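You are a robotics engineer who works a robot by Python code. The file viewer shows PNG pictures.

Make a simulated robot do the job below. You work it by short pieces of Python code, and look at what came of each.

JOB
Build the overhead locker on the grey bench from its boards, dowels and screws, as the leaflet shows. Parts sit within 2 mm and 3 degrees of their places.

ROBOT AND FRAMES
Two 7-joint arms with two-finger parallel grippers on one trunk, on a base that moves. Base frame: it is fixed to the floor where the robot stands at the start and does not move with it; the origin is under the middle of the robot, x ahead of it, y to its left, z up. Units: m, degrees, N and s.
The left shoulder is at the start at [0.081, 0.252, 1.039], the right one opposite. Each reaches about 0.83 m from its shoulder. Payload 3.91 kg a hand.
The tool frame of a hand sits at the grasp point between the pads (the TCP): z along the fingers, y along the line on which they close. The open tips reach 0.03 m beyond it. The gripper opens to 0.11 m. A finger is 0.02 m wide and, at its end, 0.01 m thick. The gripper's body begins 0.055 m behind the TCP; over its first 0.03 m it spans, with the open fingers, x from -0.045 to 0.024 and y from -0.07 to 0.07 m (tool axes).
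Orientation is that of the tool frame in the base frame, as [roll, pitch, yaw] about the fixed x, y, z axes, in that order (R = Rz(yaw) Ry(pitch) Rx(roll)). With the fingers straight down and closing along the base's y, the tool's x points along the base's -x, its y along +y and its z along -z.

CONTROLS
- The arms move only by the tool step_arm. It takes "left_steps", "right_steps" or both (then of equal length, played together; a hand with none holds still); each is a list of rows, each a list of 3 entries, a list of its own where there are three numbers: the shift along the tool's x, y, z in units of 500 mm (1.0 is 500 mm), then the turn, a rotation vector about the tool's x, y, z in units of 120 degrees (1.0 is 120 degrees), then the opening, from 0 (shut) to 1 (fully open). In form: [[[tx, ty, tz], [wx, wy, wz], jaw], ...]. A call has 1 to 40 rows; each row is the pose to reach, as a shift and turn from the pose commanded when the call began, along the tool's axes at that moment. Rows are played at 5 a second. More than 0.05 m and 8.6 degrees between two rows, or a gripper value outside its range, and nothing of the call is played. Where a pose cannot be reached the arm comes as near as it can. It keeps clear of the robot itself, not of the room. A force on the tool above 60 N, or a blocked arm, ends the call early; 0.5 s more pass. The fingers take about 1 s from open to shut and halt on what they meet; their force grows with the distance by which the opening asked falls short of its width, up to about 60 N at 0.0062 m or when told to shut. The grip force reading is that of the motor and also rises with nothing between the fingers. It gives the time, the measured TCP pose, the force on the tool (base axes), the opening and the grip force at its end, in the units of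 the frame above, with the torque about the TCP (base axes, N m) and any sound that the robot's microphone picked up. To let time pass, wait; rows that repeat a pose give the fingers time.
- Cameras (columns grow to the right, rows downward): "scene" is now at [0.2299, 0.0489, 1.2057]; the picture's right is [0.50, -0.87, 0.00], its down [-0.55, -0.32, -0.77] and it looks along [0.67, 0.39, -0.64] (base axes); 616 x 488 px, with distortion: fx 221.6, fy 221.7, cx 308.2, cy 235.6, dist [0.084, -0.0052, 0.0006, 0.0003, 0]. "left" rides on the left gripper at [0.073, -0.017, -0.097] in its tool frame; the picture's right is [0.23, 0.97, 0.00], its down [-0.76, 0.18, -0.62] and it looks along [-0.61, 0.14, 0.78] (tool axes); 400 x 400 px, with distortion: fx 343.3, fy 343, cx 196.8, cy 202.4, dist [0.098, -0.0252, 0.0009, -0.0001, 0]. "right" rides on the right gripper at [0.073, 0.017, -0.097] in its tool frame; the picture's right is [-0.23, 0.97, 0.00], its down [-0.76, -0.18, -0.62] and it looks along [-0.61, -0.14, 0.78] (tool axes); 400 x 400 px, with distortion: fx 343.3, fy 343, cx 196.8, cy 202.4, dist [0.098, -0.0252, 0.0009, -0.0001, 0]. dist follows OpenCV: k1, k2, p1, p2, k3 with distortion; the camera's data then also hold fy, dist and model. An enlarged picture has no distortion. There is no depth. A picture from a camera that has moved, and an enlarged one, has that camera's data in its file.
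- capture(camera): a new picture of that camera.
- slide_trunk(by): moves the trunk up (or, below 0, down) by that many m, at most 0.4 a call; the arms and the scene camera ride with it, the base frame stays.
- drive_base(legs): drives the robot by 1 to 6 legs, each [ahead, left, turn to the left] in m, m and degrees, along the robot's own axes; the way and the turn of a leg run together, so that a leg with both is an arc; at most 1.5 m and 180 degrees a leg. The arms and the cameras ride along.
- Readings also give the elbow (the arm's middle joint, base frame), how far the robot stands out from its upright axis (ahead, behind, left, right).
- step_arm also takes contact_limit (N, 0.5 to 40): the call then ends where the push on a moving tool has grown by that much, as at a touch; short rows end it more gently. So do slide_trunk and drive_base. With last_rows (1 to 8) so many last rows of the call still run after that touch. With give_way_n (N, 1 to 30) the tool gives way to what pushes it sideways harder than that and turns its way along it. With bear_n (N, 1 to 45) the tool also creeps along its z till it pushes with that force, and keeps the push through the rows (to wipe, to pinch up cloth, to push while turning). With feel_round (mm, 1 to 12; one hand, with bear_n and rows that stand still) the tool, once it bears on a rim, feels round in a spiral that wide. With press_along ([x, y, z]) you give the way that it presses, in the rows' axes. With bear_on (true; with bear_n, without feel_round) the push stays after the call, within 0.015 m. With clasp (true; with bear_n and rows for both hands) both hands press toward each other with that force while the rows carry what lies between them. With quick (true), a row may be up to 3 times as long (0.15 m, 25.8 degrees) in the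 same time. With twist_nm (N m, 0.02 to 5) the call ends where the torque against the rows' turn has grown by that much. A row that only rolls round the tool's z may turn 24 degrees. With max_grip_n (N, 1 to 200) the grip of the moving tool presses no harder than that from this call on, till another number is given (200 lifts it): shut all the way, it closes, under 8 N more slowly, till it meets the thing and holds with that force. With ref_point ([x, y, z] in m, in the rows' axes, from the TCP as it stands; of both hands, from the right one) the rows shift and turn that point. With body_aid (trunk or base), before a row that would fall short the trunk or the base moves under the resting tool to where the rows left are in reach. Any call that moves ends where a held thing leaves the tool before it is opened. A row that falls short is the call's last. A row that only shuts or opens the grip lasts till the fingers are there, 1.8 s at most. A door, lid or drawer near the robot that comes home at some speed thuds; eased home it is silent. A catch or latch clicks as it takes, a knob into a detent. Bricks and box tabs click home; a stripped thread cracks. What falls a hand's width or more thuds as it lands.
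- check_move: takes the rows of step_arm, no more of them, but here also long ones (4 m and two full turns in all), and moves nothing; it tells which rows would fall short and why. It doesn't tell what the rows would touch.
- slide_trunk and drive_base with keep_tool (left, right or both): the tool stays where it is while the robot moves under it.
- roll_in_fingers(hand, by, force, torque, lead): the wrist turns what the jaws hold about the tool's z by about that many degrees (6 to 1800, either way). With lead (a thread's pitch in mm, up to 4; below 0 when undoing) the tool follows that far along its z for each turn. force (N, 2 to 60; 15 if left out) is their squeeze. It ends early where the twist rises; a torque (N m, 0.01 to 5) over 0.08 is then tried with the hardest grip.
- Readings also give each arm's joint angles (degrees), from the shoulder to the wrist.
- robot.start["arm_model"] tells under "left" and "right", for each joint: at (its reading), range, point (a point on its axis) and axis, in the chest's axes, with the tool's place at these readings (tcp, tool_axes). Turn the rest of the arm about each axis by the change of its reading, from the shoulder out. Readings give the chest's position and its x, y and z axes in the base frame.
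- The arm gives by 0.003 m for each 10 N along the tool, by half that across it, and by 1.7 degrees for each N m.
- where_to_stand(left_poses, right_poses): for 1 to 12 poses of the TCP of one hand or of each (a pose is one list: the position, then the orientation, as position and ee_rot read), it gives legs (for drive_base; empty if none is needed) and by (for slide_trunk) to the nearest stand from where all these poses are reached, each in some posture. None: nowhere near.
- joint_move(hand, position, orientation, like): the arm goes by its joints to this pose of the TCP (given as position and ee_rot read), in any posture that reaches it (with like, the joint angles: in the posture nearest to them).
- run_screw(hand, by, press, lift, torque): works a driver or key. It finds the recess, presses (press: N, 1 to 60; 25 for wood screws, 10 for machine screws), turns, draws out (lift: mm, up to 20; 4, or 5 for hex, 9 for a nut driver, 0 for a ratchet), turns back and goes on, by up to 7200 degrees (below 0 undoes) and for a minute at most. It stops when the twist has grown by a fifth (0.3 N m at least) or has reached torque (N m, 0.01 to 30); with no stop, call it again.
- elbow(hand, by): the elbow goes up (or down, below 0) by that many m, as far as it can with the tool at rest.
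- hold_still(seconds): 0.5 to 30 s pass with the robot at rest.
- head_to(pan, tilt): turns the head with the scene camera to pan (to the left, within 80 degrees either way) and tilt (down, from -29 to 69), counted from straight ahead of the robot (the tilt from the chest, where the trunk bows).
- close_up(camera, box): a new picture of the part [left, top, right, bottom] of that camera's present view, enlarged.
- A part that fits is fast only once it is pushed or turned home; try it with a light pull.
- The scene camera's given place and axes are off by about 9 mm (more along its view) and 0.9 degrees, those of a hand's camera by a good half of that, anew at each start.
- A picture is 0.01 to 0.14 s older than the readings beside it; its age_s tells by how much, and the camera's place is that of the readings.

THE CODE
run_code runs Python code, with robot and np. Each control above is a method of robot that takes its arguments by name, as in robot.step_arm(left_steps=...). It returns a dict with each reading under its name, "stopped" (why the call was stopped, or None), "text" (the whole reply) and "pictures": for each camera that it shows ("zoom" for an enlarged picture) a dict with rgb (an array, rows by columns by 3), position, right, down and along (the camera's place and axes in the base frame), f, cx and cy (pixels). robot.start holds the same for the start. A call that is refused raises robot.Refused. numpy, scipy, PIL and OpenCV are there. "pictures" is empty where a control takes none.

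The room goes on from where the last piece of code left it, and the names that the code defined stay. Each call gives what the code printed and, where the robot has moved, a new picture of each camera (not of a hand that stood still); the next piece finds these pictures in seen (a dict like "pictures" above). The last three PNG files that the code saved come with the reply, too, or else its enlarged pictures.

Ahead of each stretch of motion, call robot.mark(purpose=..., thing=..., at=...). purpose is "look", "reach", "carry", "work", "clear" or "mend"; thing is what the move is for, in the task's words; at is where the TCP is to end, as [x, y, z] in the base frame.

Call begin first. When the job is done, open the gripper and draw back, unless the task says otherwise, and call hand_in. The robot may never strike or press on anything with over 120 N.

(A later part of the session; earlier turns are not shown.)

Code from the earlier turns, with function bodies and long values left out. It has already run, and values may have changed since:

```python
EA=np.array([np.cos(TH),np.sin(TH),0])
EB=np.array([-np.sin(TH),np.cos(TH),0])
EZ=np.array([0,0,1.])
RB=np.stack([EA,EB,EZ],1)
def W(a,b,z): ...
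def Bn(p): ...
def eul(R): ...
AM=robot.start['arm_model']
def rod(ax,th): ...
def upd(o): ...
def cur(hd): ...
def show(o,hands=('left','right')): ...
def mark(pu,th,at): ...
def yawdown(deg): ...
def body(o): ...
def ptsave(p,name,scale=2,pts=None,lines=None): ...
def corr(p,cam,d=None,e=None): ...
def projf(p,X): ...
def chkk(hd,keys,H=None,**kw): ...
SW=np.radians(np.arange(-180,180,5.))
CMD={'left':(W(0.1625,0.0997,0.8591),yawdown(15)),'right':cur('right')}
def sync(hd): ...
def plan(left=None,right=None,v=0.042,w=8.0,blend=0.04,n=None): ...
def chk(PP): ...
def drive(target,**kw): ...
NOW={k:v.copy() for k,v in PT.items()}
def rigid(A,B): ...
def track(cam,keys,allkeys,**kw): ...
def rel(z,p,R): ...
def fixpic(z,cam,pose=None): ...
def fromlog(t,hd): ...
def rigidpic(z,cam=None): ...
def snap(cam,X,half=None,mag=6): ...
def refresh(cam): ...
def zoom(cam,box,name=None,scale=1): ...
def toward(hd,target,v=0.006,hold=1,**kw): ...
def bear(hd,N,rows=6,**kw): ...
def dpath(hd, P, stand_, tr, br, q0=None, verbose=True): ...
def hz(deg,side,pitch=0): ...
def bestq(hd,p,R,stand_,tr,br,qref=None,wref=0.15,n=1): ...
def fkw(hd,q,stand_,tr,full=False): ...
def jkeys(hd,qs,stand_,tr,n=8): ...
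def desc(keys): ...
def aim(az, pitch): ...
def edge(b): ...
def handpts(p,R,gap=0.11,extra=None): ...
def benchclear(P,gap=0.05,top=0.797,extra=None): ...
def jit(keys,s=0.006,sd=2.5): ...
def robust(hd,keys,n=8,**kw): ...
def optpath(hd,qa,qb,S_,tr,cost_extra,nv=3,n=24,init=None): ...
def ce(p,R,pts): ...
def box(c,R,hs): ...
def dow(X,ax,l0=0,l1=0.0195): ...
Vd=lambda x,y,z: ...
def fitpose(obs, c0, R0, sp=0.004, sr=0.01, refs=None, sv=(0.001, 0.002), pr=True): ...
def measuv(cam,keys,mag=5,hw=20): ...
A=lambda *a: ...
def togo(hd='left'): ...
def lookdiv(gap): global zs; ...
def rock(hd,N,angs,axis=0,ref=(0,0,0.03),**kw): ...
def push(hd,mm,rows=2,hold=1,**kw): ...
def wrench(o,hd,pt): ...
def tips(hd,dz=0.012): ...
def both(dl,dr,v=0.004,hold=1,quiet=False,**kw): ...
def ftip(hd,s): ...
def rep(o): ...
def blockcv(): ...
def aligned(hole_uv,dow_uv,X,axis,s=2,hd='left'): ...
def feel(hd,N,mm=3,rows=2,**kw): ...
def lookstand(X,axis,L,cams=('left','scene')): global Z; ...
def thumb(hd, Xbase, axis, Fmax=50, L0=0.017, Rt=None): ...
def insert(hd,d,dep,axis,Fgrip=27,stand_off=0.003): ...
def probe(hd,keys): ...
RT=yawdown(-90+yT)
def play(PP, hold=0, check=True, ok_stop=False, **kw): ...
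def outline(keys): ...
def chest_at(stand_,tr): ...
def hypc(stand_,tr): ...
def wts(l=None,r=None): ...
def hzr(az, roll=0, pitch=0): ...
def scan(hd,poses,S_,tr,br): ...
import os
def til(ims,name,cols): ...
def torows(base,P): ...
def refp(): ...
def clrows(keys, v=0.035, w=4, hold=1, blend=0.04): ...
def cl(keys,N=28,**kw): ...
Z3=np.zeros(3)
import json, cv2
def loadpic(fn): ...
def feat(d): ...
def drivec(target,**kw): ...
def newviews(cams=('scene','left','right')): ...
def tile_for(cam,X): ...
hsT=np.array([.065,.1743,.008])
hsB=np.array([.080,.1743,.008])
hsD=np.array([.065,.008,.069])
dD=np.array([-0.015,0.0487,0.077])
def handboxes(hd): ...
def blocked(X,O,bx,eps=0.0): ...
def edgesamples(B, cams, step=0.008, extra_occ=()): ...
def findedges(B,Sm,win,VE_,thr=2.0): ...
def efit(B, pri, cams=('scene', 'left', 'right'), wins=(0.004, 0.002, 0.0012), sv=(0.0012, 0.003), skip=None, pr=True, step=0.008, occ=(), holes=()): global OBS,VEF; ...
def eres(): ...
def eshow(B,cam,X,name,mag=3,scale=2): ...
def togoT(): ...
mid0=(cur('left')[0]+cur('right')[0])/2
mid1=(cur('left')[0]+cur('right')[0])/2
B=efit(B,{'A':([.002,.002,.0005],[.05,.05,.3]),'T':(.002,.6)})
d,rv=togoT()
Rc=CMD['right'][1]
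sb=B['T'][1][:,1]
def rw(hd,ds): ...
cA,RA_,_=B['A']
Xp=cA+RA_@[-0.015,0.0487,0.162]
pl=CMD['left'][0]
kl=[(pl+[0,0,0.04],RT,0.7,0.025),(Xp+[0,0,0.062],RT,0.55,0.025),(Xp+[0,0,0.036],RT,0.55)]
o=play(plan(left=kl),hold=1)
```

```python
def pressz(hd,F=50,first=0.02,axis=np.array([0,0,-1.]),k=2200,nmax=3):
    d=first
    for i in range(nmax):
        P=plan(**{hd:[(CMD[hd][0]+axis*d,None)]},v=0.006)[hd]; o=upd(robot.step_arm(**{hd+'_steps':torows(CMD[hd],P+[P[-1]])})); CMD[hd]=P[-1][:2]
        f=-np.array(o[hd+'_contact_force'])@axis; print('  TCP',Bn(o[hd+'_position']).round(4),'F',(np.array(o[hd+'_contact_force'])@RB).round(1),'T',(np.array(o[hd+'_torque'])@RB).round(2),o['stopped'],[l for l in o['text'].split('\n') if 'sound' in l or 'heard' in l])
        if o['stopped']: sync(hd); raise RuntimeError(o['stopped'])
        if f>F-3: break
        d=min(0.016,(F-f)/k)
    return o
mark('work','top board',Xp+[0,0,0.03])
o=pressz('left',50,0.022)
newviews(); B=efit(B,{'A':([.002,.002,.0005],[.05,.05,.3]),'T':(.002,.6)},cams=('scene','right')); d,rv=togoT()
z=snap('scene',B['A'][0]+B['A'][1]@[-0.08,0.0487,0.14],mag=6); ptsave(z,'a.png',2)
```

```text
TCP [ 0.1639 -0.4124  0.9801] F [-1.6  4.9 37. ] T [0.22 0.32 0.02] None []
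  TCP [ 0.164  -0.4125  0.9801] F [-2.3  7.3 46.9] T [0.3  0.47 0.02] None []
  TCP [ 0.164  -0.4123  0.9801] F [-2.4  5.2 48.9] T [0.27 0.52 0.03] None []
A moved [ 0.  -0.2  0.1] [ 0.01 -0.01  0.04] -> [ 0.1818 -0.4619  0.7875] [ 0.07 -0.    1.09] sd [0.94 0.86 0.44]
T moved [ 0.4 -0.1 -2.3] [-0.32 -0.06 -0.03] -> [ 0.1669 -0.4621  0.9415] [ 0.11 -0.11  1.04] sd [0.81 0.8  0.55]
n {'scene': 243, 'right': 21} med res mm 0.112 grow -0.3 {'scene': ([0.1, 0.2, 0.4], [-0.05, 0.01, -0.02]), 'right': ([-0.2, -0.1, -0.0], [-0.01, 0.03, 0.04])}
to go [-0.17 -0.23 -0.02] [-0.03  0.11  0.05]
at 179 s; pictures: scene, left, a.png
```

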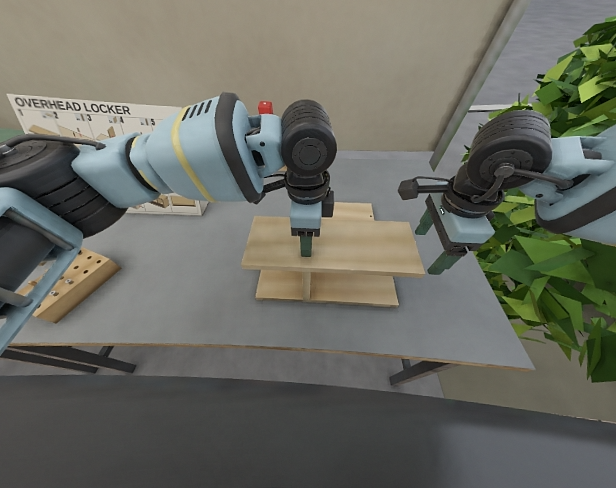

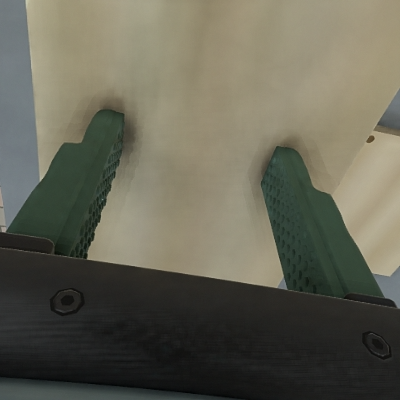

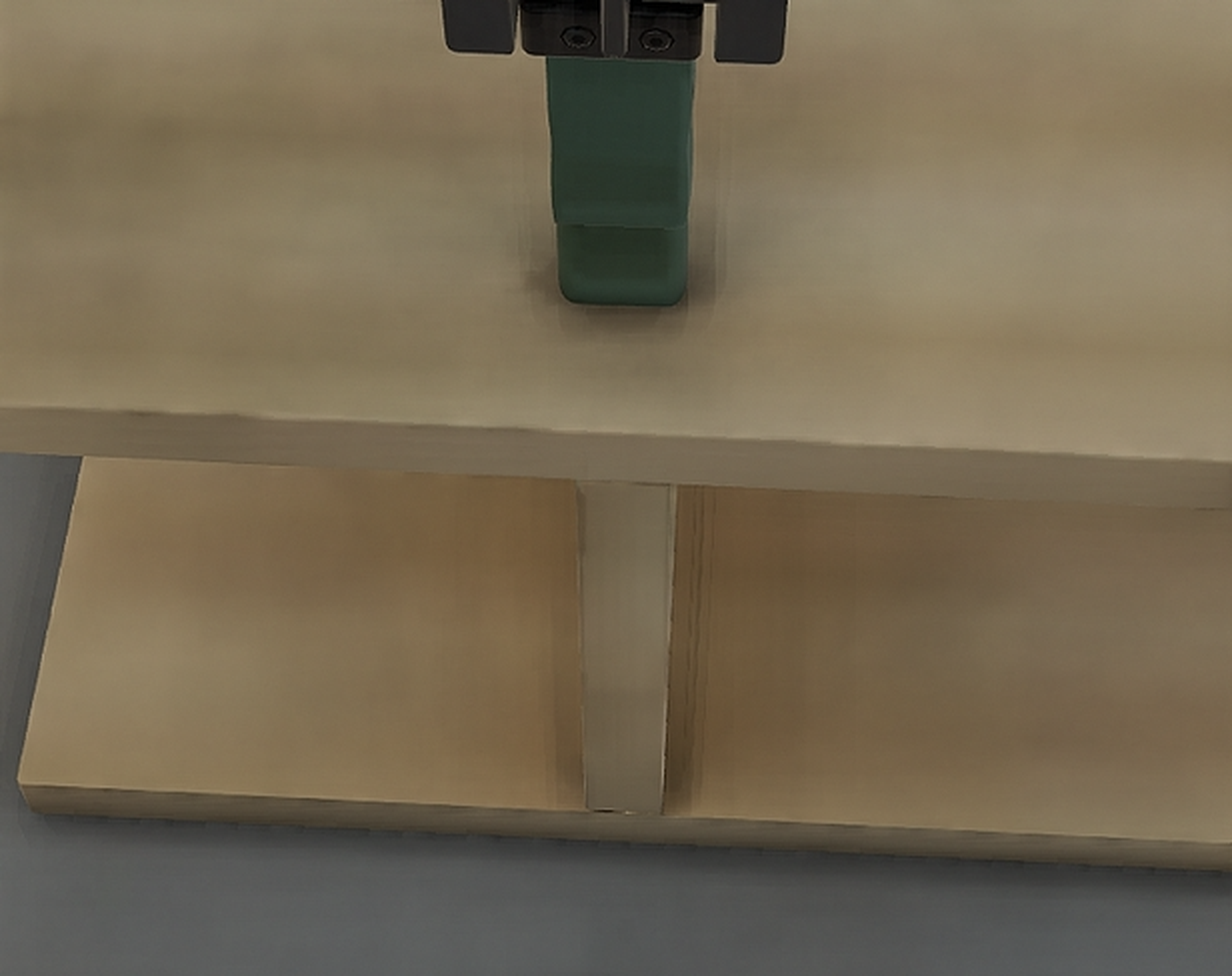

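```python
print(AM['right']['Rg'].tolist()); print(SW[[0,1,-1]],len(SW))
Sw=np.array([-0.294,-0.44,0.])
def sc(hd,name,p,R,S_=Sw,trs=(0.1,0.21)):
    s=name+': '
    for tr in trs:
        for br in(0,1):
            q_,m_=bestq(hd,p,R,S_,tr,br); s+=' | tr%.2f b%d m%d %s'%(tr,br,m_,None if q_ is None else q_[[1,2,3,4,5,6]].round().astype(int).tolist())
    print(s)
sc('right','pull end',W(0.123,-0.745,0.813),yawdown(-180))
for pit in(0,15,25): sc('right','rear grip p%d'%pit,W(0.148,-0.413,0.864),hzr(0,0,pit))
sc('right','rear pre',W(0.06,-0.413,0.864),hzr(0,0,0))
sc('right','stood',W(0.14,-0.502,0.905),hzr(90,-90))
sc('right','stood pre',W(0.14,-0.60,0.905),hzr(90,-90))
for az in(0,20,45):
    for ro in(-90,90): sc('right','edge grip az%d r%d'%(az,ro),W(-0.03,-0.745,0.787),hzr(az,ro))
for az in(90,70,45):
    for ro in(-90,90): sc('right','side on az%d r%d'%(az,ro),W(0.14,-0.535,1.14),hzr(az,ro))
```

```text
[[-66.0, 170.0], [-23.0, 147.0], [-147.0, 147.0], [2.0, 144.0], [-164.0, 164.0], [-115.0, 115.0], [-172.0, 172.0]]
[-3.1416 -3.0543  3.0543] 72
pull end:  | tr0.10 b0 m37 [64, -90, 118, 73, -78, -124] | tr0.10 b1 m37 [64, -90, 118, -107, 78, 56] | tr0.21 b0 m36 [53, -65, 102, 57, -78, -134] | tr0.21 b1 m36 [53, -65, 102, -123, 78, 46]
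rear grip p0:  | tr0.10 b0 m32 [9, -78, 106, -64, -82, -101] | tr0.10 b1 m32 [9, -78, 106, 116, 82, 79] | tr0.21 b0 m30 [7, -90, 83, -62, -84, -78] | tr0.21 b1 m30 [7, -90, 83, 118, 84, 102]
rear grip p15:  | tr0.10 b0 m29 [7, -72, 112, -49, -86, -113] | tr0.10 b1 m29 [7, -72, 112, 131, 86, 67] | tr0.21 b0 m31 [9, -86, 93, -46, -83, -88] | tr0.21 b1 m31 [9, -82, 93, 131, 80, 89]
rear grip p25:  | tr0.10 b0 m25 [4, -66, 115, -40, -89, -121] | tr0.10 b1 m24 [2, -63, 115, 138, 86, 55] | tr0.21 b0 m31 [9, -78, 97, -37, -81, -98] | tr0.21 b1 m28 [5, -66, 97, 135, 74, 73]
rear pre:  | tr0.10 b0 m31 [9, -79, 113, -78, -82, -106] | tr0.10 b1 m31 [9, -79, 113, 102, 82, 74] | tr0.21 b0 m31 [8, -82, 92, -80, -81, -85] | tr0.21 b1 m31 [8, -82, 92, 100, 81, 95]
stood:  | tr0.10 b0 m38 [15, -13, 105, 102, -74, 21] | tr0.10 b1 m38 [49, -105, 105, 17, 36, 134] | tr0.21 b0 m35 [13, -16, 83, 105, -76, 0] | tr0.21 b1 m38 [40, -96, 83, 7, 47, 134]
stood pre:  | tr0.10 b0 m36 [27, -7, 103, 115, -78, 16] | tr0.10 b1 m34 [60, -110, 103, 13, 50, 137] | tr0.21 b0 m36 [27, -18, 80, 120, -79, -5] | tr0.21 b1 m37 [49, -97, 80, 6, 59, 135]
edge grip az0 r-90:  | tr0.10 b0 m30 [26, -6, 124, -130, -33, -126] | tr0.10 b1 m30 [9, 5, 124, 12, 23, 88] | tr0.21 b0 m39 [33, -25, 98, -124, -50, -124] | tr0.21 b1 m38 [15, -6, 98, 24, 38, 78]
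edge grip az0 r90:  | tr0.10 b0 m30 [26, -6, 124, -130, -33, 54] | tr0.10 b1 m30 [9, 5, 124, 12, 23, -92] | tr0.21 b0 m39 [33, -25, 98, -124, -50, 56] | tr0.21 b1 m38 [15, -6, 98, 24, 38, -102]
edge grip az20 r-90:  | tr0.10 b0 m35 [55, -16, 120, -126, -45, -118] | tr0.10 b1 m35 [14, 13, 120, -28, 33, 134] | tr0.21 b0 m35 [50, -41, 95, -128, -54, -112] | tr0.21 b1 m36 [14, 7, 95, -23, 43, 123]
edge grip az20 r90:  | tr0.10 b0 m35 [55, -16, 120, -126, -45, 62] | tr0.10 b1 m35 [14, 13, 120, -28, 33, -46] | tr0.21 b0 m35 [50, -41, 95, -128, -54, 68] | tr0.21 b1 m36 [14, 7, 95, -23, 43, -57]
edge grip az45 r-90:  | tr0.10 b0 m35 [12, 25, 113, 124, -64, -16] | tr0.10 b1 m37 [39, 8, 113, -20, 45, 135] | tr0.21 b0 m35 [13, 18, 87, 126, -69, -31] | tr0.21 b1 m38 [29, 1, 87, -30, 57, 134]
edge grip az45 r90:  | tr0.10 b0 m36 [81, -90, 113, -127, -61, 72] | tr0.10 b1 m35 [12, 25, 113, -56, 64, -16] | tr0.21 b0 m37 [63, -100, 87, -126, -69, 77] | tr0.21 b1 m35 [13, 18, 87, -54, 69, -31]
side on az90 r-90:  | tr0.10 b0 m35 [15, -4, 120, 101, -79, 62] | tr0.10 b1 m35 [15, -4, 120, -79, 79, -118] | tr0.21 b0 m35 [15, -5, 113, 102, -80, 42] | tr0.21 b1 m34 [15, -5, 113, -78, 80, -138]
side on az90 r90:  | tr0.10 b0 m35 [15, -4, 120, 101, -79, -118] | tr0.10 b1 m35 [15, -4, 120, -79, 79, 62] | tr0.21 b0 m34 [15, -5, 113, 102, -80, -138] | tr0.21 b1 m35 [15, -5, 113, -78, 80, 42]
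side on az70 r-90:  | tr0.10 b0 m14 [-7, 8, 134, 72, -94, 70] | tr0.10 b1 m14 [-7, 8, 134, -108, 94, -110] | tr0.21 b0 m26 [6, 1, 127, 80, -74, 51] | tr0.21 b1 m26 [6, 1, 127, -100, 74, -129]
side on az70 r90:  | tr0.10 b0 m14 [-7, 8, 134, 72, -94, -110] | tr0.10 b1 m14 [-7, 8, 134, -108, 94, 70] | tr0.21 b0 m26 [6, 1, 127, 80, -74, -129] | tr0.21 b1 m26 [6, 1, 127, -100, 74, 51]
side on az45 r-90:  | tr0.10 b0 m-5 [-16, 0, 148, 38, -92, 72] | tr0.10 b1 m-5 [-16, 0, 148, -142, 92, -108] | tr0.21 b0 m6 [-11, 0, 140, 47, -70, 55] | tr0.21 b1 m6 [-11, 0, 140, -133, 70, -125]
side on az45 r90:  | tr0.10 b0 m-5 [-16, 0, 148, 38, -92, -108] | tr0.10 b1 m-5 [-16, 0, 148, -142, 92, 72] | tr0.21 b0 m6 [-11, 0, 140, 47, -70, -125] | tr0.21 b1 m6 [-11, 0, 140, -133, 70, 55]
at 179 s; pictures: none, as the robot has not moved
```

```python
def bdist(P,bx):
    c,R,hs=bx; d=np.abs((P-c)@R)-hs; return np.linalg.norm(np.maximum(d,0),axis=-1)+np.minimum(d.max(-1),0)
def bb(a0,a1,b0,b1,z0,z1): return (W((a0+a1)/2,(b0+b1)/2,(z0+z1)/2),RB,np.array([a1-a0,b1-b0,z1-z0])/2)
ROOM={'bench':bb(-0.005,0.78,-0.89,0.5,0.74,0.779),'leaf':bb(0.37,0.45,-0.055,0.37,0.78,1.075),'rack':bb(0.64,0.715,-0.38,-0.10,0.78,0.846),'tools':bb(0.655,0.70,-0.345,-0.13,0.84,1.003),'block':bb(0.03,0.2,0.08,0.22,0.78,0.84),'hedge':bb(0.0,0.8,-1.3,-0.96,0,1.3)}
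def spheres(hd,p,R,gap=0.05,pts=None):
    s=-1 if hd=='left' else 1
    L=[([0,sg*(gap/2+.005),z],.011) for sg in(-1,1) for z in(0.021,0.005,-0.012,-0.03,-0.045)]+[([-0.008,y,z],.034) for y in(-.04,0,.04) for z in(-.085,-.11)]+[([0,0,-.15],.045),([0,0,-.19],.06),([.08,s*.017,-.105],.03),([.05,s*.01,-.13],.015)]
    P=[p+R@np.array(l) for l,_ in L]; r=[x for _,x in L]
    if pts is not None:
        sh,el,wr=pts[1],pts[3],pts[5]
        for t in np.linspace(0,1,5): P.append(sh+(el-sh)*t); r.append(0.07)
        for t in np.linspace(0.2,0.8,4): P.append(el+(wr-el)*t); r.append(0.058)
    return np.array(P),np.array(r)
def clear(hd,p,R,obst,gap=0.05,pts=None):
    P,r=spheres(hd,p,R,gap,pts); return {k:(bdist(P,bx)-r).min() for k,bx in obst.items()}
def pathclear(hd,PP,obst,Q=None,S_=None,tr=None):
    best={}
    for i,x in enumerate(PP):
        pts=None if Q is None else fkw(hd,Q[i],S_,tr,True)[2]
        for k,v in clear(hd,x[0],x[1],obst,(x[2]*0.11 if len(x)>2 else 0.05),pts).items():
            if v<best.get(k,(9,))[0]: best[k]=(round(v,3),i)
    return {k:v for k,v in best.items() if v[0]<0.08}
cA,RA_,_=B['A']; Hbox=(cA+RA_@[0,0,0.077],RA_,np.array([.08,.1745,.085]))
gH=cA+RA_@[-0.08+0.047,0.0487,0.073]; yH=np.degrees(np.arctan2(RA_[:,0]@EB,RA_[:,0]@EA)); RH=hzr(yH); preH=gH-RA_[:,0]*0.095
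pe=W(0.135,-0.745,0.87)
qa,_=bestq('right',pe,yawdown(-180),Sw,0.1,1); qb,_=bestq('right',preH,RH,Sw,0.1,1); print(qa,qb)
obs={'H':Hbox,'bench':bb(-0.06,0.78,-0.89,0.5,0.74,0.795),'hedge':ROOM['hedge']}
def ce_(p,R,pts):
    c=clear('right',p,R,obs,0.045,pts); return [max(0,0.02-c['H'])*60,max(0,0.02-c['bench'])*60,max(0,0.02-c['hedge'])*20]
Q,Ps,cost=optpath('right',qa,qb,Sw,0.1,ce_); print(cost)
for q,(p,R) in list(zip(Q,Ps))[::2]: print(q.round(),Bn(p).round(3),(R[:,2]@RB).round(2),(R[:,0]@RB).round(2))
print(pathclear('right',Ps,obs,Q,Sw,0.1))
```

```text
[ 114.0599   63.9456 -101.3296  119.221   -97.8121   78.6498   56.1682] [ 32.7859   9.7358 -78.9236 113.9037 100.7873  80.4156  74.4178]
1.7727763249591941
[ 114.   64. -101.  119.  -98.   79.   56.] [ 0.135 -0.745  0.87 ] [-0. -0. -1.] [ 1. -0. -0.]
[ 76.  76. -67. 126. -85.  77.  68.] [ 0.038 -0.736  0.851] [-0.21  0.32 -0.92] [ 0.89 -0.32 -0.32]
[ 42.  85. -37. 132. -73.  75.  79.] [-0.031 -0.739  0.869] [-0.34  0.45 -0.82] [ 0.65 -0.52 -0.55]
[ 17.  87. -14. 135. -61.  73.  91.] [-0.069 -0.716  0.891] [-0.44  0.58 -0.68] [ 0.35 -0.59 -0.73]
[  2.  80.  -2. 134. -50.  71. 102.] [-0.08  -0.683  0.909] [-0.44  0.78 -0.45] [-0.03 -0.51 -0.86]
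[ -5.  70.   1. 132. -38.  68. 109.] [-0.075 -0.656  0.929] [-0.31  0.94 -0.11] [-0.42 -0.24 -0.88]
[ -6.  61.  -5. 131. -23.  62. 111.] [-0.065 -0.631  0.952] [-0.09  0.96  0.25] [-0.69  0.13 -0.72]
[ -5.  56. -19. 133.  -5.  54. 105.] [-0.055 -0.605  0.969] [0.17 0.84 0.52] [-0.83  0.41 -0.39]
[ -0.  52. -35. 134.  16.  48.  96.] [-0.043 -0.58   0.969] [0.43 0.66 0.61] [-0.85  0.52  0.04]
[  7.  44. -50. 133.  39.  48.  87.] [-0.023 -0.557  0.954] [0.66 0.45 0.6 ] [-0.74  0.48  0.47]
[ 16.  32. -63. 127.  63.  58.  81.] [ 0.015 -0.527  0.923] [0.86 0.2  0.47] [-0.51  0.3   0.81]
[ 27.  18. -74. 119.  88.  72.  76.] [ 0.048 -0.463  0.879] [0.98 0.03 0.18] [-0.18  0.07  0.98]
{'H': (np.float64(0.016), 23), 'bench': (np.float64(0.019), 2), 'hedge': (np.float64(-0.024), 0)}
at 179 s; pictures: none, as the robot has not moved
```

```python
def seq(hd,keys,H=None,v=0.09,w=17):
    return chkk(hd,keys,H,v=v,w=w)
k0=[(W(0.2,-0.70,1.0),yawdown(-130),0.8),(W(0.2,-0.745,0.85),yawdown(-180),0.8),(pe,yawdown(-180),0.5)]
gS=W(0.14,-0.503,0.905)
def tipkeys(zl,order):
    if order==0: return [(gH+[0,0,0.03],RH,0),(W(0.15,-0.45,zl),hzr(45,-45),0),(gS+[0,0,0.04],hzr(90,-90),0),(gS,hzr(90,-90),0)]
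    if order==1: return [(gH+[0,0,0.03],RH,0),(W(0.15,-0.42,zl),hzr(0,-45),0),(W(0.15,-0.42,zl),hzr(0,-90),0),(W(0.15,-0.46,zl),hzr(45,-90),0),(gS+[0,0,0.04],hzr(90,-90),0),(gS,hzr(90,-90),0)]
    if order==2: return [(gH+[0,0,0.03],RH,0),(W(0.15,-0.45,0.90),hzr(45,0),0),(W(0.15,-0.50,0.93),hzr(90,0),0),(W(0.15,-0.50,zl),hzr(90,-45),0),(gS+[0,0,0.04],hzr(90,-90),0),(gS,hzr(90,-90),0)]
for nm,mid in (('direct',[(W(0.03,-0.60,0.90),hzr(0,0,45),0.4)]),('in20',[(W(0.0,-0.60,0.90),hzr(20,0,45),0.4)]),('in40',[(W(0.0,-0.60,0.90),hzr(40,0,40),0.4)]),('swing',[(W(0.0,-0.62,0.90),hzr(60,0,45),0.4),(W(0.0,-0.52,0.92),hzr(60,0,0),0.4),(W(0.02,-0.46,0.92),hzr(25,0,-10),0.4)])):
    ka=k0+mid+[(preH,RH,0.4),(gH,RH,0.4)]
    print(nm,seq('right',ka))
    for order in(0,1,2): print('   ',order,seq('right',ka+tipkeys(0.97,order)))
```

```text
direct right hand would fall short: rows 9..15 of 15 (row 9: joint 4 at its end; short by 0.014 m and 3.0 degrees; another posture of the arm reaches the last pose) [near key 3]
    0 right hand would fall short: rows 9..23 of 23 (row 9: joint 4 at its end; short by 0.035 m and 9.0 degrees; another posture of the arm reaches the last pose) [near key 3]
    1 right hand would fall short: rows 9..26 of 26 (row 9: joint 4 at its end; short by 0.035 m and 9.0 degrees; another posture of the arm reaches the last pose) [near key 3]
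    2 right hand would fall short: rows 9..26 of 26 (row 9: joint 4 at its end; short by 0.033 m and 9.0 degrees; another posture of the arm reaches the last pose) [near key 3]
in20 right hand would fall short: rows 9..15 of 15 (row 9: joint 4 at its end; short by 0.033 m and 8.0 degrees; another posture of the arm reaches the last pose) [near key 3]
    0 right hand would fall short: rows 9..24 of 24 (row 9: joint 4 at its end; short by 0.022 m and 5.0 degrees; another posture of the arm reaches the last pose) [near key 3]
    1 right hand would fall short: rows 9..27 of 27 (row 9: joint 4 at its end; short by 0.023 m and 6.0 degrees; another posture of the arm reaches the last pose) [near key 3]
    2 right hand would fall short: rows 9..27 of 27 (row 9: joint 4 at its end; short by 0.022 m and 5.0 degrees; another posture of the arm reaches the last pose) [near key 3]
in40 right hand would fall short: rows 9..16 of 16 (row 9: joint 4 at its end; short by 0.007 m and 2.0 degrees; another posture of the arm reaches the last pose) [near key 2]
    0 right hand would fall short: rows 10..22 of 25 (row 10: joint 4 at its end; short by 0.052 m and 17.0 degrees; another posture of the arm reaches the last pose) [near key 3]
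    1 right hand would fall short: rows 10..28 of 28 (row 10: joint 4 at its end; short by 0.053 m and 18.0 degrees; another posture of the arm reaches the last pose) [near key 3]
    2 right hand would fall short: rows 10..19 of 28 (row 10: joint 4 at its end; short by 0.052 m and 17.0 degrees; another posture of the arm reaches the last pose) [near key 3]
swing right hand would fall short: rows 10..20 of 20 (row 10: joint 4 at its end; short by 0.01 m and 3.0 degrees; another posture of the arm reaches the last pose) [near key 3]
    0 right hand would fall short: rows 10..23 of 28 (row 10: joint 4 at its end; short by 0.021 m and 8.0 degrees; another posture of the arm reaches the last pose) [near key 3]
    1 right hand would fall short: rows 10..31 of 31 (row 10: joint 4 at its end; short by 0.022 m and 8.0 degrees; another posture of the arm reaches the last pose) [near key 3]
    2 right hand would fall short: rows 10..21 of 31 (row 10: joint 4 at its end; short by 0.021 m and 8.0 degrees; another posture of the arm reaches the last pose) [near key 3]
at 179 s; pictures: scene
```

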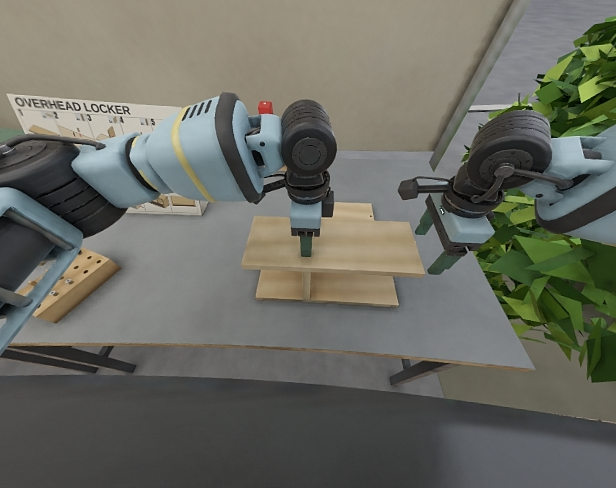

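```python
Hh_=hypc(Sw,0.21)
pe=W(0.135,-0.745,0.93)
k0=[(W(0.2,-0.70,1.05),yawdown(-130),0.8),(pe,yawdown(-180),0.5)]
def wk(a,b,z,R,j=0.4,*r): return (W(a,b,z)+R[:,2]*0.19,R,j)+r
mids={'direct':[wk(-0.02,-0.72,1.04,hzr(0,0,70)),wk(-0.11,-0.60,0.97,hzr(0,0,40))],
 'in20':[wk(-0.02,-0.73,1.04,hzr(10,0,70)),wk(-0.11,-0.64,0.97,hzr(20,0,40))],
 'out20':[wk(-0.02,-0.70,1.04,hzr(-10,0,70)),wk(-0.11,-0.55,0.97,hzr(-20,0,40))],
 'swing':[wk(0.0,-0.76,1.04,hzr(45,0,70)),wk(-0.08,-0.72,0.95,hzr(60,0,25)),wk(-0.12,-0.58,0.88,hzr(30,0,-10))],
 'swing2':[wk(0.0,-0.76,1.04,hzr(30,0,70)),wk(-0.08,-0.72,0.95,hzr(45,0,25)),wk(-0.12,-0.58,0.88,hzr(25,0,0))]}
for nm,mid in mids.items():
    ka=k0+mid+[(preH,RH,0.4),(gH,RH,0.4)]
    print(nm,seq('right',ka,Hh_,0.06,12))
    for order in(0,1,2): print('   ',order,seq('right',ka+tipkeys(0.97,order),Hh_,0.06,12))
```

```text
direct right hand would fall short: rows 12..19 of 19 (row 12: joint 5 at its end; short by 0.038 m and 11.0 degrees; another posture of the arm reaches the last pose) [near key 3]
    0 right hand would fall short: rows 12..31 of 31 (row 12: joint 5 at its end; short by 0.033 m and 10.0 degrees; another posture of the arm reaches the last pose) [near key 3]
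    1 right hand would fall short: rows 12..35 of 35 (row 12: joint 5 at its end; short by 0.038 m and 11.0 degrees; another posture of the arm reaches the last pose) [near key 3]
    2 right hand would fall short: rows 12..35 of 35 (row 12: joint 5 at its end; short by 0.036 m and 11.0 degrees; another posture of the arm reaches the last pose) [near key 3]
in20 right hand would fall short: rows 12..20 of 20 (row 12: joint 5 at its end; short by 0.015 m and 4.0 degrees; another posture of the arm reaches the last pose) [near key 2]
    0 right hand would fall short: rows 12..28 of 31 (row 12: joint 5 at its end; short by 0.035 m and 9.0 degrees; another posture of the arm reaches the last pose) [near key 3]
    1 right hand would fall short: rows 12..35 of 35 (row 12: joint 5 at its end; short by 0.041 m and 11.0 degrees; another posture of the arm reaches the last pose) [near key 3]
    2 right hand would fall short: rows 12..23 of 35 (row 12: joint 5 at its end; short by 0.04 m and 10.0 degrees; another posture of the arm reaches the last pose) [near key 3]
out20 right hand would fall short: rows 15..20 of 20 (row 15: joint 3, 6 at its end; short by 0.012 m and 3.0 degrees; another posture of the arm reaches the last pose) [near key 3]
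    0 right hand would fall short: rows 15..31 of 31 (row 15: joint 3, 6 at its end; short by 0.035 m and 10.0 degrees; another posture of the arm reaches the last pose) [near key 3]
    1 right hand would fall short: rows 15..36 of 36 (row 15: joint 3, 6 at its end; short by 0.018 m and 5.0 degrees; another posture of the arm reaches the last pose) [near key 3]
    2 right hand would fall short: rows 15..36 of 36 (row 15: joint 3, 6 at its end; short by 0.016 m and 4.0 degrees; another posture of the arm reaches the last pose) [near key 3]
swing right hand would fall short: row 22 (row 22: the arm would meet the robot's body; short by 0.032 m and 12.0 degrees; another posture of the arm reaches the last pose) [near key 5]
    0 right hand would fall short: row 21 (row 21: the arm would meet the robot's body; short by 0.014 m and 5.0 degrees; another posture of the arm reaches the last pose) [near key 5]
    1 right hand would fall short: row 21 (row 21: the arm would meet the robot's body; short by 0.016 m and 5.0 degrees; another posture of the arm reaches the last pose) [near key 5]
    2 right hand would fall short: row 21 (row 21: the arm would meet the robot's body; short by 0.017 m and 6.0 degrees; another posture of the arm reaches the last pose) [near key 5]
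swing2 right hand would fall short: rows 18..22 of 22 (row 18: the arm would meet the robot's body; short by 0.032 m and 9.0 degrees; another posture of the arm reaches the last pose) [near key 4]
    0 right hand would fall short: rows 18..25 of 34 (row 18: the arm would meet the robot's body; short by 0.025 m and 7.0 degrees; another posture of the arm reaches the last pose) [near key 4]
    1 right hand would fall short: rows 18..32 of 38 (row 18: the arm would meet the robot's body; short by 0.032 m and 9.0 degrees; another posture of the arm reaches the last pose) [near key 4]
    2 right hand would fall short: rows 18..24 of 38 (row 18: the arm would meet the robot's body; short by 0.03 m and 9.0 degrees; another posture of the arm reaches the last pose) [near key 4]
at 179 s; pictures: scene
```

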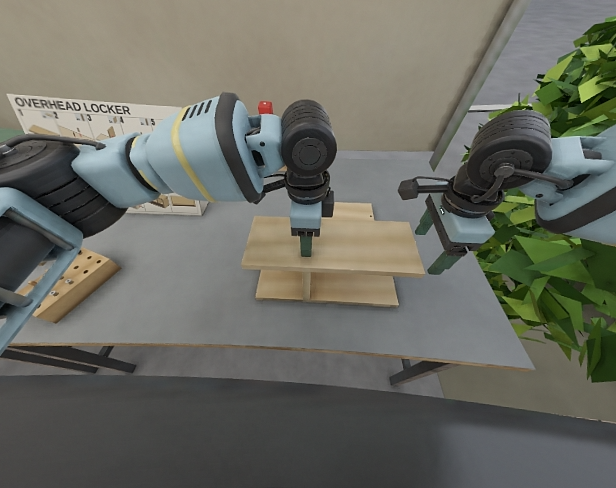

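```python
pl=CMD['left'][0]; pr=CMD['right'][0]
wl=W(0.10,-0.10,1.01)
kl=[(pl+[0,0,0.065],RT,0.55,0.02),(wl,yawdown(-40),0.55)]
kr=[(pr+[0,0,0.045]-EB*0.003,RT,0.8,0.02),(W(0.23,-0.58,1.025),RT,0.9)]
mark('clear','top board',wl)
PP=plan(left=kl,right=kr); print(chk(PP))
o=play(PP)
mark('reach','left side board',W(0.37,-0.60,1.02))
o=drive((-0.16,-0.45,0)); show(o)
```

```text
every row is in reach
t 181.7 stopped: None
left B [ 0.1006 -0.1008  1.0112] rpyB [179.9   0.2 140.1] F [-0.5 -0.  -0.8] T [-0.    0.03  0.02] gap 0.0603 gf 0.1 q [108.9, 72.1, -70.9, 124.8, 95.0, -101.2, 12.8] elb [-0.108  0.12   1.139]
right B [ 0.2308 -0.5802  1.0263] rpyB [-179.9   -0.1   91. ] F [-0.1 -0.3  0.1] T [ 0.03 -0.02  0.03] gap 0.0986 gf 0.0 q [116.2, 30.4, -78.0, 93.4, -89.1, 102.0, -27.7] elb [ 0.069 -0.834  1.148]
left joints allow a turn about the tool's z of: [180.0, -160.0]|right joints allow a turn about the tool's z of: [200.0, -140.0]|stops so far: 1, the hardest at 118 N
 err mm [ 0.6 -0.8  1.2] deg [-0.05 -0.22  0.1 ]
 err mm [ 0.8 -0.2  1.3] deg [ 0.1   0.1  -0.07]
leg [ 0.135 -0.011  0.1  ] None
stand [-0.1618 -0.4473  0.4   ] trunk [-0.407, 0.107] chestB [-0.1214 -0.4499  1.1534] pitch 26.1 out [0.59, 0.289, 0.632, 0.467] head [3.1, 52.1]
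t 183.6 stopped: None
left B [ 0.2301 -0.1099  1.0101] rpyB [179.8   0.2 140.3] F [-0.  -0.2 -0.2] T [ 0.01 -0.01 -0.02] gap 0.0603 gf 0.2 q [108.9, 72.1, -70.9, 124.8, 95.0, -101.2, 12.8] elb [0.023 0.112 1.138]
right B [ 0.3609 -0.5882  1.0258] rpyB [-179.9    0.    91.2] F [ 0.4  0.9 -0.6] T [-0.02  0.01  0.02] gap 0.0986 gf 0.1 q [116.2, 30.4, -78.0, 93.4, -89.1, 102.0, -27.7] elb [ 0.202 -0.844  1.148]
stops so far: 1, the hardest at 118 N
at 184 s; pictures: scene, right, left
```

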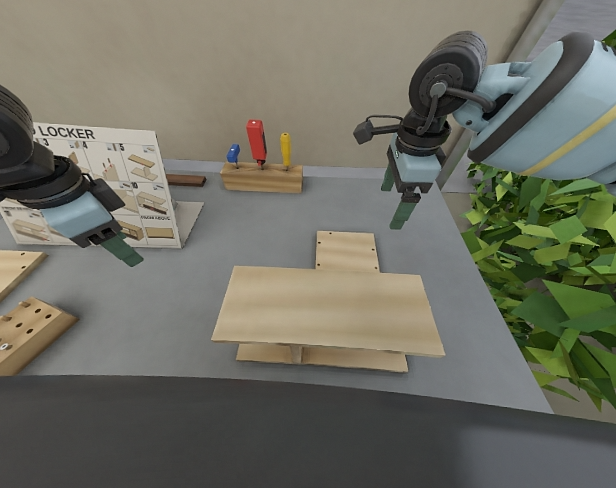

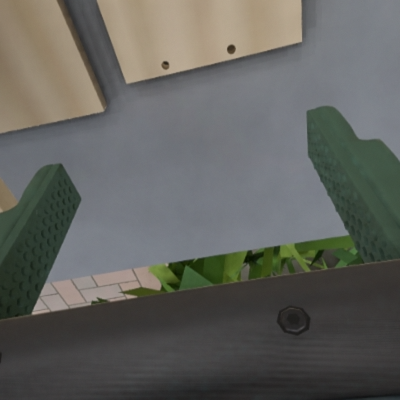

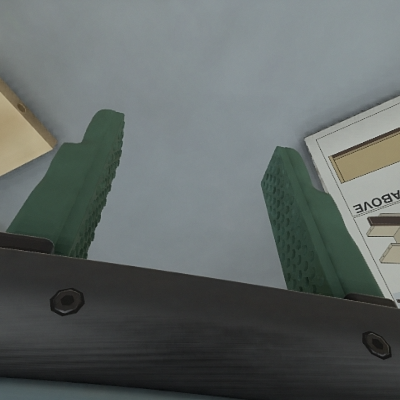

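```python
hsS=np.array([.080,.085,.008])
cr=np.mean([NOW[k] for k in('rFL','rFR','rNL','rNR')],0)-[0,0,.008]; e_=NOW['rFL']+NOW['rFR']-NOW['rNL']-NOW['rNR']; Rr_=RB@rod(EZ,np.arctan2(e_@EB,e_@EA)); print(Bn(cr),eul(RB.T@Rr_))
a_=Bn(cr)[0]; zt=0.8145
s0=W(a_+0.002,-0.416,zt); s1=W(a_+0.002,-0.657,zt); Rp=yawdown(-90)
ka=[(W(a_+0.005,-0.43,0.92),Rp,0.9,0.05),(s0,Rp,0.9)]
print(chkk('right',ka+[(s1,Rp,0.9)]))
mark('reach','left side board',s0)
o=play(plan(right=ka))
mark('carry','left side board',s1)
o=play(plan(right=[(s0-EB*0.02,Rp,0.9)],v=0.012),check=False)
o=play(plan(right=[(s1,Rp,0.9)],v=0.025),hold=1)
```

```text
[ 0.3743 -0.5268  0.7873] [0.     0.     0.7767]
every row is in reach
t 185.9 stopped: None
right B [ 0.3782 -0.4149  0.8136] rpyB [179.9   0.1  90.2] F [-0.4 -0.4  0.3] T [-0.03  0.01 -0.04] gap 0.0986 gf 0.1 q [99.8, 0.8, -90.0, 63.3, -104.6, 82.5, -26.2] elb [ 0.221 -0.673  1.052]
right joints allow a turn about the tool's z of: [220.0, -140.0]|stops so far: 1, the hardest at 118 N
 err mm [ 1.9  1.1 -0.9] deg [-0.1 -0.1  0.2]
t 186.7 stopped: None
right B [ 0.3771 -0.4348  0.8136] rpyB [179.8  -0.   90.2] F [-0.1  0.8 -0.2] T [-0.01 -0.06  0.03] gap 0.0986 gf 0.0 q [99.9, 4.4, -90.1, 67.4, -104.7, 82.5, -25.9] elb [ 0.218 -0.694  1.051]
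right joints allow a turn about the tool's z of: [220.0, -140.0]|stops so far: 1, the hardest at 118 N
 err mm [ 0.8  1.2 -0.9] deg [ 0.  -0.2  0.2]
t 189.5 stopped: None
right B [ 0.377  -0.6549  0.8145] rpyB [179.9  -0.1  90.1] F [0.2 1.  0.2] T [ 0.02 -0.04 -0.02] gap 0.0986 gf 0.1 q [99.1, 37.3, -88.9, 88.5, -103.5, 80.4, -37.5] elb [ 0.168 -0.878  1.059]
right joints allow a turn about the tool's z of: [210.0, -130.0]|stops so far: 1, the hardest at 118 N
 err mm [0.7 2.1 0. ] deg [ 0.1 -0.1  0.1]
at 190 s; pictures: scene, right
```

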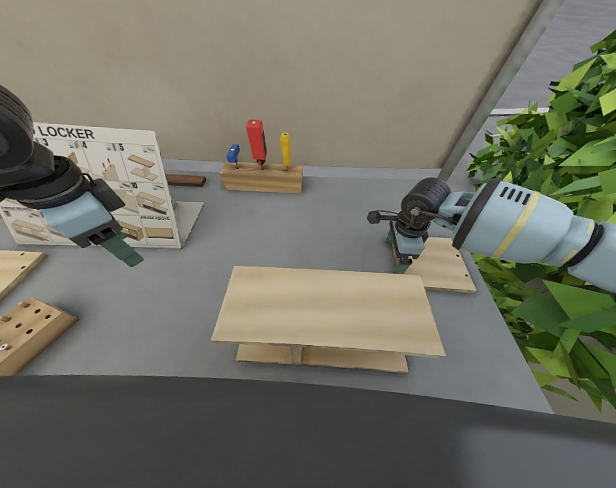

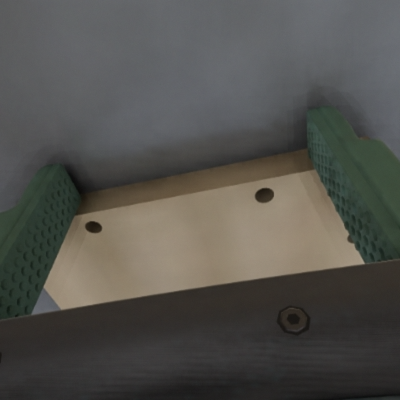

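```python
fs=[x for x in sorted(os.listdir('pics'),key=lambda s:int(s.split('_')[0])) if x.endswith('scene.json')]
S=[]
for fn in fs[::-1]:
    d=loadpic(fn)
    if 'position' in d and all(np.linalg.norm(d['position']-s['position'])>0.02 for s in S): S.append(d)
    if len(S)==3: break
print([Bn(s['position']).round(3).tolist() for s in S])
# one more view with the arm out of the way
ref=[loadpic(fn) for fn in fs[-3:]]; ref=[d for d in ref if np.linalg.norm(d['position']-S[0]['position'])<0.01][0]
q0=corr(ref,'scene'); uu,vv=np.meshgrid(np.arange(440,616),np.arange(20,420))
K=np.array([[q0['f'],0,q0['cx']],[0,q0['fy'],q0['cy']],[0,0,1.]]); xy=cv2.undistortPoints(np.stack([uu,vv],-1).reshape(-1,1,2).astype(float),K,q0['dist'])[:,0]
rays=xy[:,:1]*q0['right']+xy[:,1:]*q0['down']+q0['along']; I0=ref['rgb'][20:420,440:616].astype(np.float32)
bs=np.arange(-0.86,-1.4,-0.01); costs=[]
for b in bs:
    t=(b-Bn(q0['position'])[1])/(rays@EB); X=q0['position']+rays*t[:,None]; cs_=[]
    for s in S[1:]:
        uv=projf(corr(s,'scene'),X).astype(np.float32).reshape(uu.shape+(2,)); I1=cv2.remap(s['rgb'].astype(np.float32),uv[...,0],uv[...,1],cv2.INTER_LINEAR,borderValue=(255,0,255))
        cs_.append(cv2.blur(np.minimum(np.abs(I1-I0).sum(-1),120),(9,9)))
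    costs.append(np.min(cs_,0)*0.6+np.mean(cs_,0)*0.4)
costs=np.array(costs); ib=costs.argmin(0); good=(costs.min(0)<0.55*np.median(costs,0))&(I0[...,1]>I0[...,2]+25)&(I0[...,1]>I0[...,0]+5)
t=(bs[ib].ravel()-Bn(q0['position'])[1])/(rays@EB); X=(q0['position']+rays*t[:,None])[good.ravel()]; XB=np.array([Bn(x) for x in X]); print(len(XB))
for a0 in np.arange(-0.1,0.9,0.15):
    print(round(a0,2),[ (z0,int(m.sum()),np.percentile(XB[m,1],[95,50]).round(2).tolist()) for z0 in(0.7,0.85,1.0,1.15) for m in [(XB[:,0]>a0)&(XB[:,0]<a0+.15)&(XB[:,2]>z0)&(XB[:,2]<z0+.15)] if m.sum()>30])
```

```text
[[0.03, -0.444, 1.298], [-0.104, -0.435, 1.299], [0.074, -0.461, 1.297]]
7214
-0.1 []
0.05 [(0.7, 76, [-0.88, -1.01])]
0.2 [(0.7, 2082, [-0.96, -1.02])]
0.35 [(0.7, 1250, [-0.89, -1.01]), (0.85, 75, [-0.98, -1.0])]
0.5 [(0.7, 238, [-1.04, -1.09])]
0.65 []
0.8 []
at 190 s; pictures: none, as the robot has not moved
```

```python
Rq=yawdown(-180); f0=W(a_+0.08+0.022,-0.748,zt)
ka=[(s1+EB*0.008+[0,0,0.035],Rp,0.9,0.015),(f0+[0,0,0.038],Rq,0.9,0.015),(f0,Rq,0.9)]
print(chkk('right',ka))
mark('reach','left side board',f0)
o=play(plan(right=ka))
mark('carry','left side board',W(0.125,-0.748,zt))
o=play(plan(right=[(f0-EA*0.04,Rq,0.9)],v=0.015),check=False,hold=1)
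```

```text
every row is in reach
t 193.0 stopped: None
right B [ 0.4747 -0.7472  0.8143] rpyB [-179.8    0.1    0.1] F [ 0.9  0.3 -0.4] T [-0.02  0.01  0.01] gap 0.0986 gf 0.0 q [99.3, 30.8, -82.4, 54.8, -100.9, 80.7, 24.1] elb [ 0.186 -0.846  1.059]
right joints allow a turn about the tool's z of: [150.0, -190.0]|stops so far: 1, the hardest at 118 N
 err mm [-1.6  0.8 -0.2] deg [0.2 0.1 0.1]
t 194.2 stopped: None
right B [ 0.4377 -0.7471  0.8139] rpyB [-179.8    0.     0.2] F [0.6 0.8 1.2] T [ 0.07 -0.03  0.03] gap 0.0986 gf 0.0 q [97.6, 38.5, -82.7, 70.2, -102.0, 80.9, 31.9] elb [ 0.164 -0.885  1.056]
right joints allow a turn about the tool's z of: [140.0, -200.0]|stops so far: 1, the hardest at 118 N
 err mm [ 1.4  0.9 -0.6] deg [0.2 0.  0.2]
at 194 s; pictures: scene, right
```

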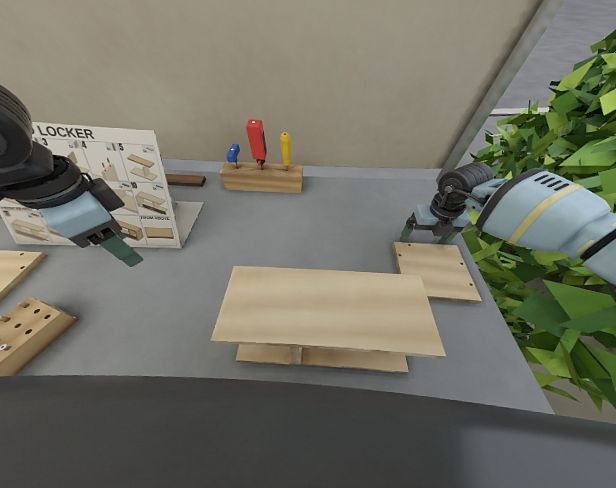

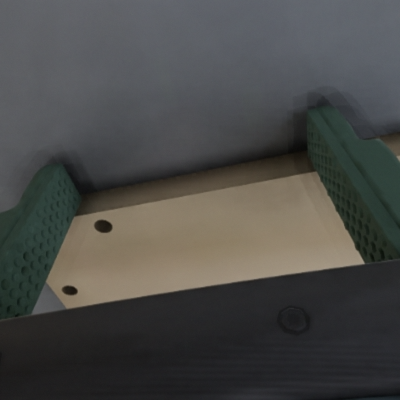

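```python
o=drive((-0.312,-0.446,0.2)); show(o)
assert not o['stopped']
Rq2=CMD['right'][1]
e1=W(edge(-0.748)-0.050+0.16+0.010,-0.748,zt); print(Bn(e1))
print(chkk('right',[(e1,Rq,0.9)]))
o=play(plan(right=[(e1,Rq,0.9)],v=0.022),hold=1)
```

```text
leg [-0.151  0.002 -0.2  ] None
stand [-0.3203 -0.4507  0.2   ] trunk [-0.406, 0.108] chestB [-0.2765 -0.4486  1.1509] pitch 26.2 out [0.701, 0.289, 0.632, 0.506] head [3.1, 52.1]
t 199.8 stopped: None
left B [ 0.0766 -0.1106  1.0101] rpyB [179.8   0.2 139.8] F [-0.2 -0.4 -0.4] T [ 0.01 -0.01 -0.01] gap 0.0603 gf 0.0 q [109.0, 72.1, -70.8, 124.8, 95.1, -101.3, 12.8] elb [-0.127  0.11   1.139]
right B [ 0.2797 -0.7511  0.814 ] rpyB [180.    0.1  -0.2] F [0.8 0.8 1.6] T [-0.1  -0.    0.01] gap 0.0986 gf 0.1 q [97.6, 38.5, -82.7, 70.1, -102.0, 81.0, 31.8] elb [ 0.008 -0.885  1.059]
stops so far: 1, the hardest at 118 N
[ 0.123  -0.748   0.8145]
every row is in reach
t 202.1 stopped: None
right B [ 0.1242 -0.7463  0.8146] rpyB [-179.9    0.    -0.3] F [1. 0. 1.] T [ 0.01 -0.04 -0.01] gap 0.0986 gf 0.1 q [90.7, 59.3, -83.1, 111.7, -107.6, 80.7, 53.2] elb [-0.079 -0.97   1.062]
right joints allow a turn about the tool's z of: [120.0, -220.0]|stops so far: 1, the hardest at 118 N
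 err mm [1.2 1.7 0.1] deg [ 0.1 -0.  -0.3]
at 202 s; pictures: scene, right, left
```

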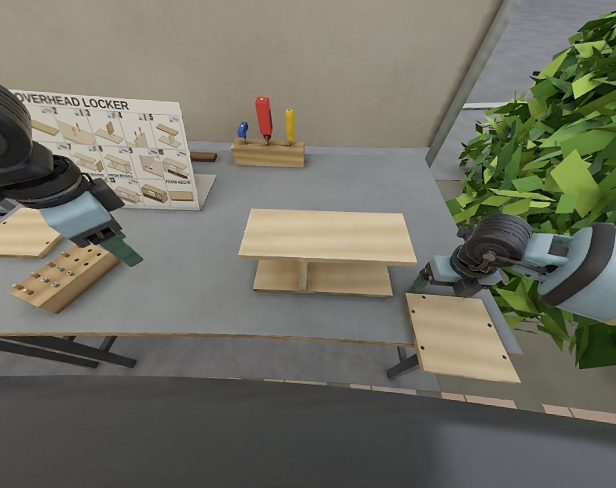

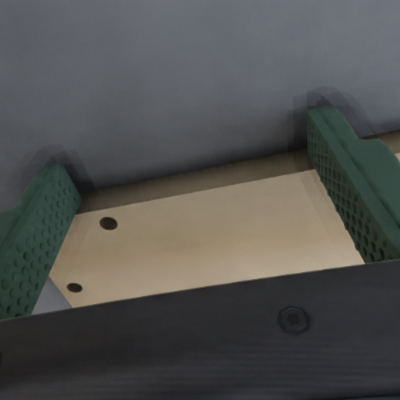

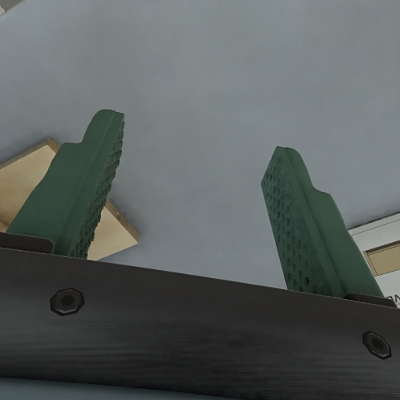

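```python
mark('clear','left side board',cur('right')[0]+[0,0,0.1])
o=upd(robot.slide_trunk(by=0.102)); show(o); body(o)
for hd in CMD: sync(hd)
newviews()
RS0=RB@rod(EZ,0); B={'H':(B['A'][0],B['A'][1],[(Z3,hsB),(dD,hsD),(np.array([-0.015,0,0.154]),hsT)]),'S':(W(0.034,-0.75,0.787),RS0,[(Z3,hsS)])}
B=efit(B,{'H':([.002,.002,.0005],[.05,.05,.5]),'S':([.004,.004,.0005],[.05,.05,1])},cams=('scene','right'),wins=(0.006,0.003,0.0015))
eshow(B,'scene',W(0.1,-0.58,0.85),'a.png',2.3,2)
```

```text
t 203.9 stopped: None
left B [ 0.0773 -0.11    1.1098] rpyB [180.    0.1 139.7] F [ 0.4 -0.2 -0.2] T [-0.01 -0.02  0.01] gap 0.0603 gf 0.1 q [74.2, 61.4, -51.7, 113.6, 85.9, -109.6, 7.6] elb [-0.139  0.086  1.198]
right B [ 0.1223 -0.7473  0.9136] rpyB [-179.9    0.3    0. ] F [0.3 0.  0. ] T [ 0.03 -0.04  0.01] gap 0.0986 gf 0.0 q [63.9, 50.8, -68.6, 98.5, -111.5, 86.8, 44.0] elb [-0.116 -0.94   1.134]
stops so far: 1, the hardest at 118 N
stand [-0.3202 -0.4507  0.2   ] trunk [-0.508, 0.006] chestB [-0.3314 -0.448   1.2582] pitch 8.5 out [0.545, 0.28, 0.611, 0.569] head [3.1, 52.1]
H moved [ 1.2  1.1 -0.3] [ 0.03  0.   -0.11] -> [ 0.183  -0.4608  0.7872] [ 0.1  -0.    0.98] sd [0.88 0.94 0.36]
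S moved [ 0.3 -1.9  0.4] [-0.05 -0.01 -0.27] -> [ 0.0343 -0.7519  0.7874] [-0.05 -0.01 -0.27] sd [0.9  0.89 0.37]
n {'scene': 390, 'right': 80} med res mm 0.087 grow -0.11 {'scene': ([-0.3, -0.7, 0.8], [0.13, -0.1, -0.01]), 'right': ([-0.2, 0.5, -1.4], [-0.02, -0.01, -0.07])}
at 204 s; pictures: scene, right, left, a.png
```

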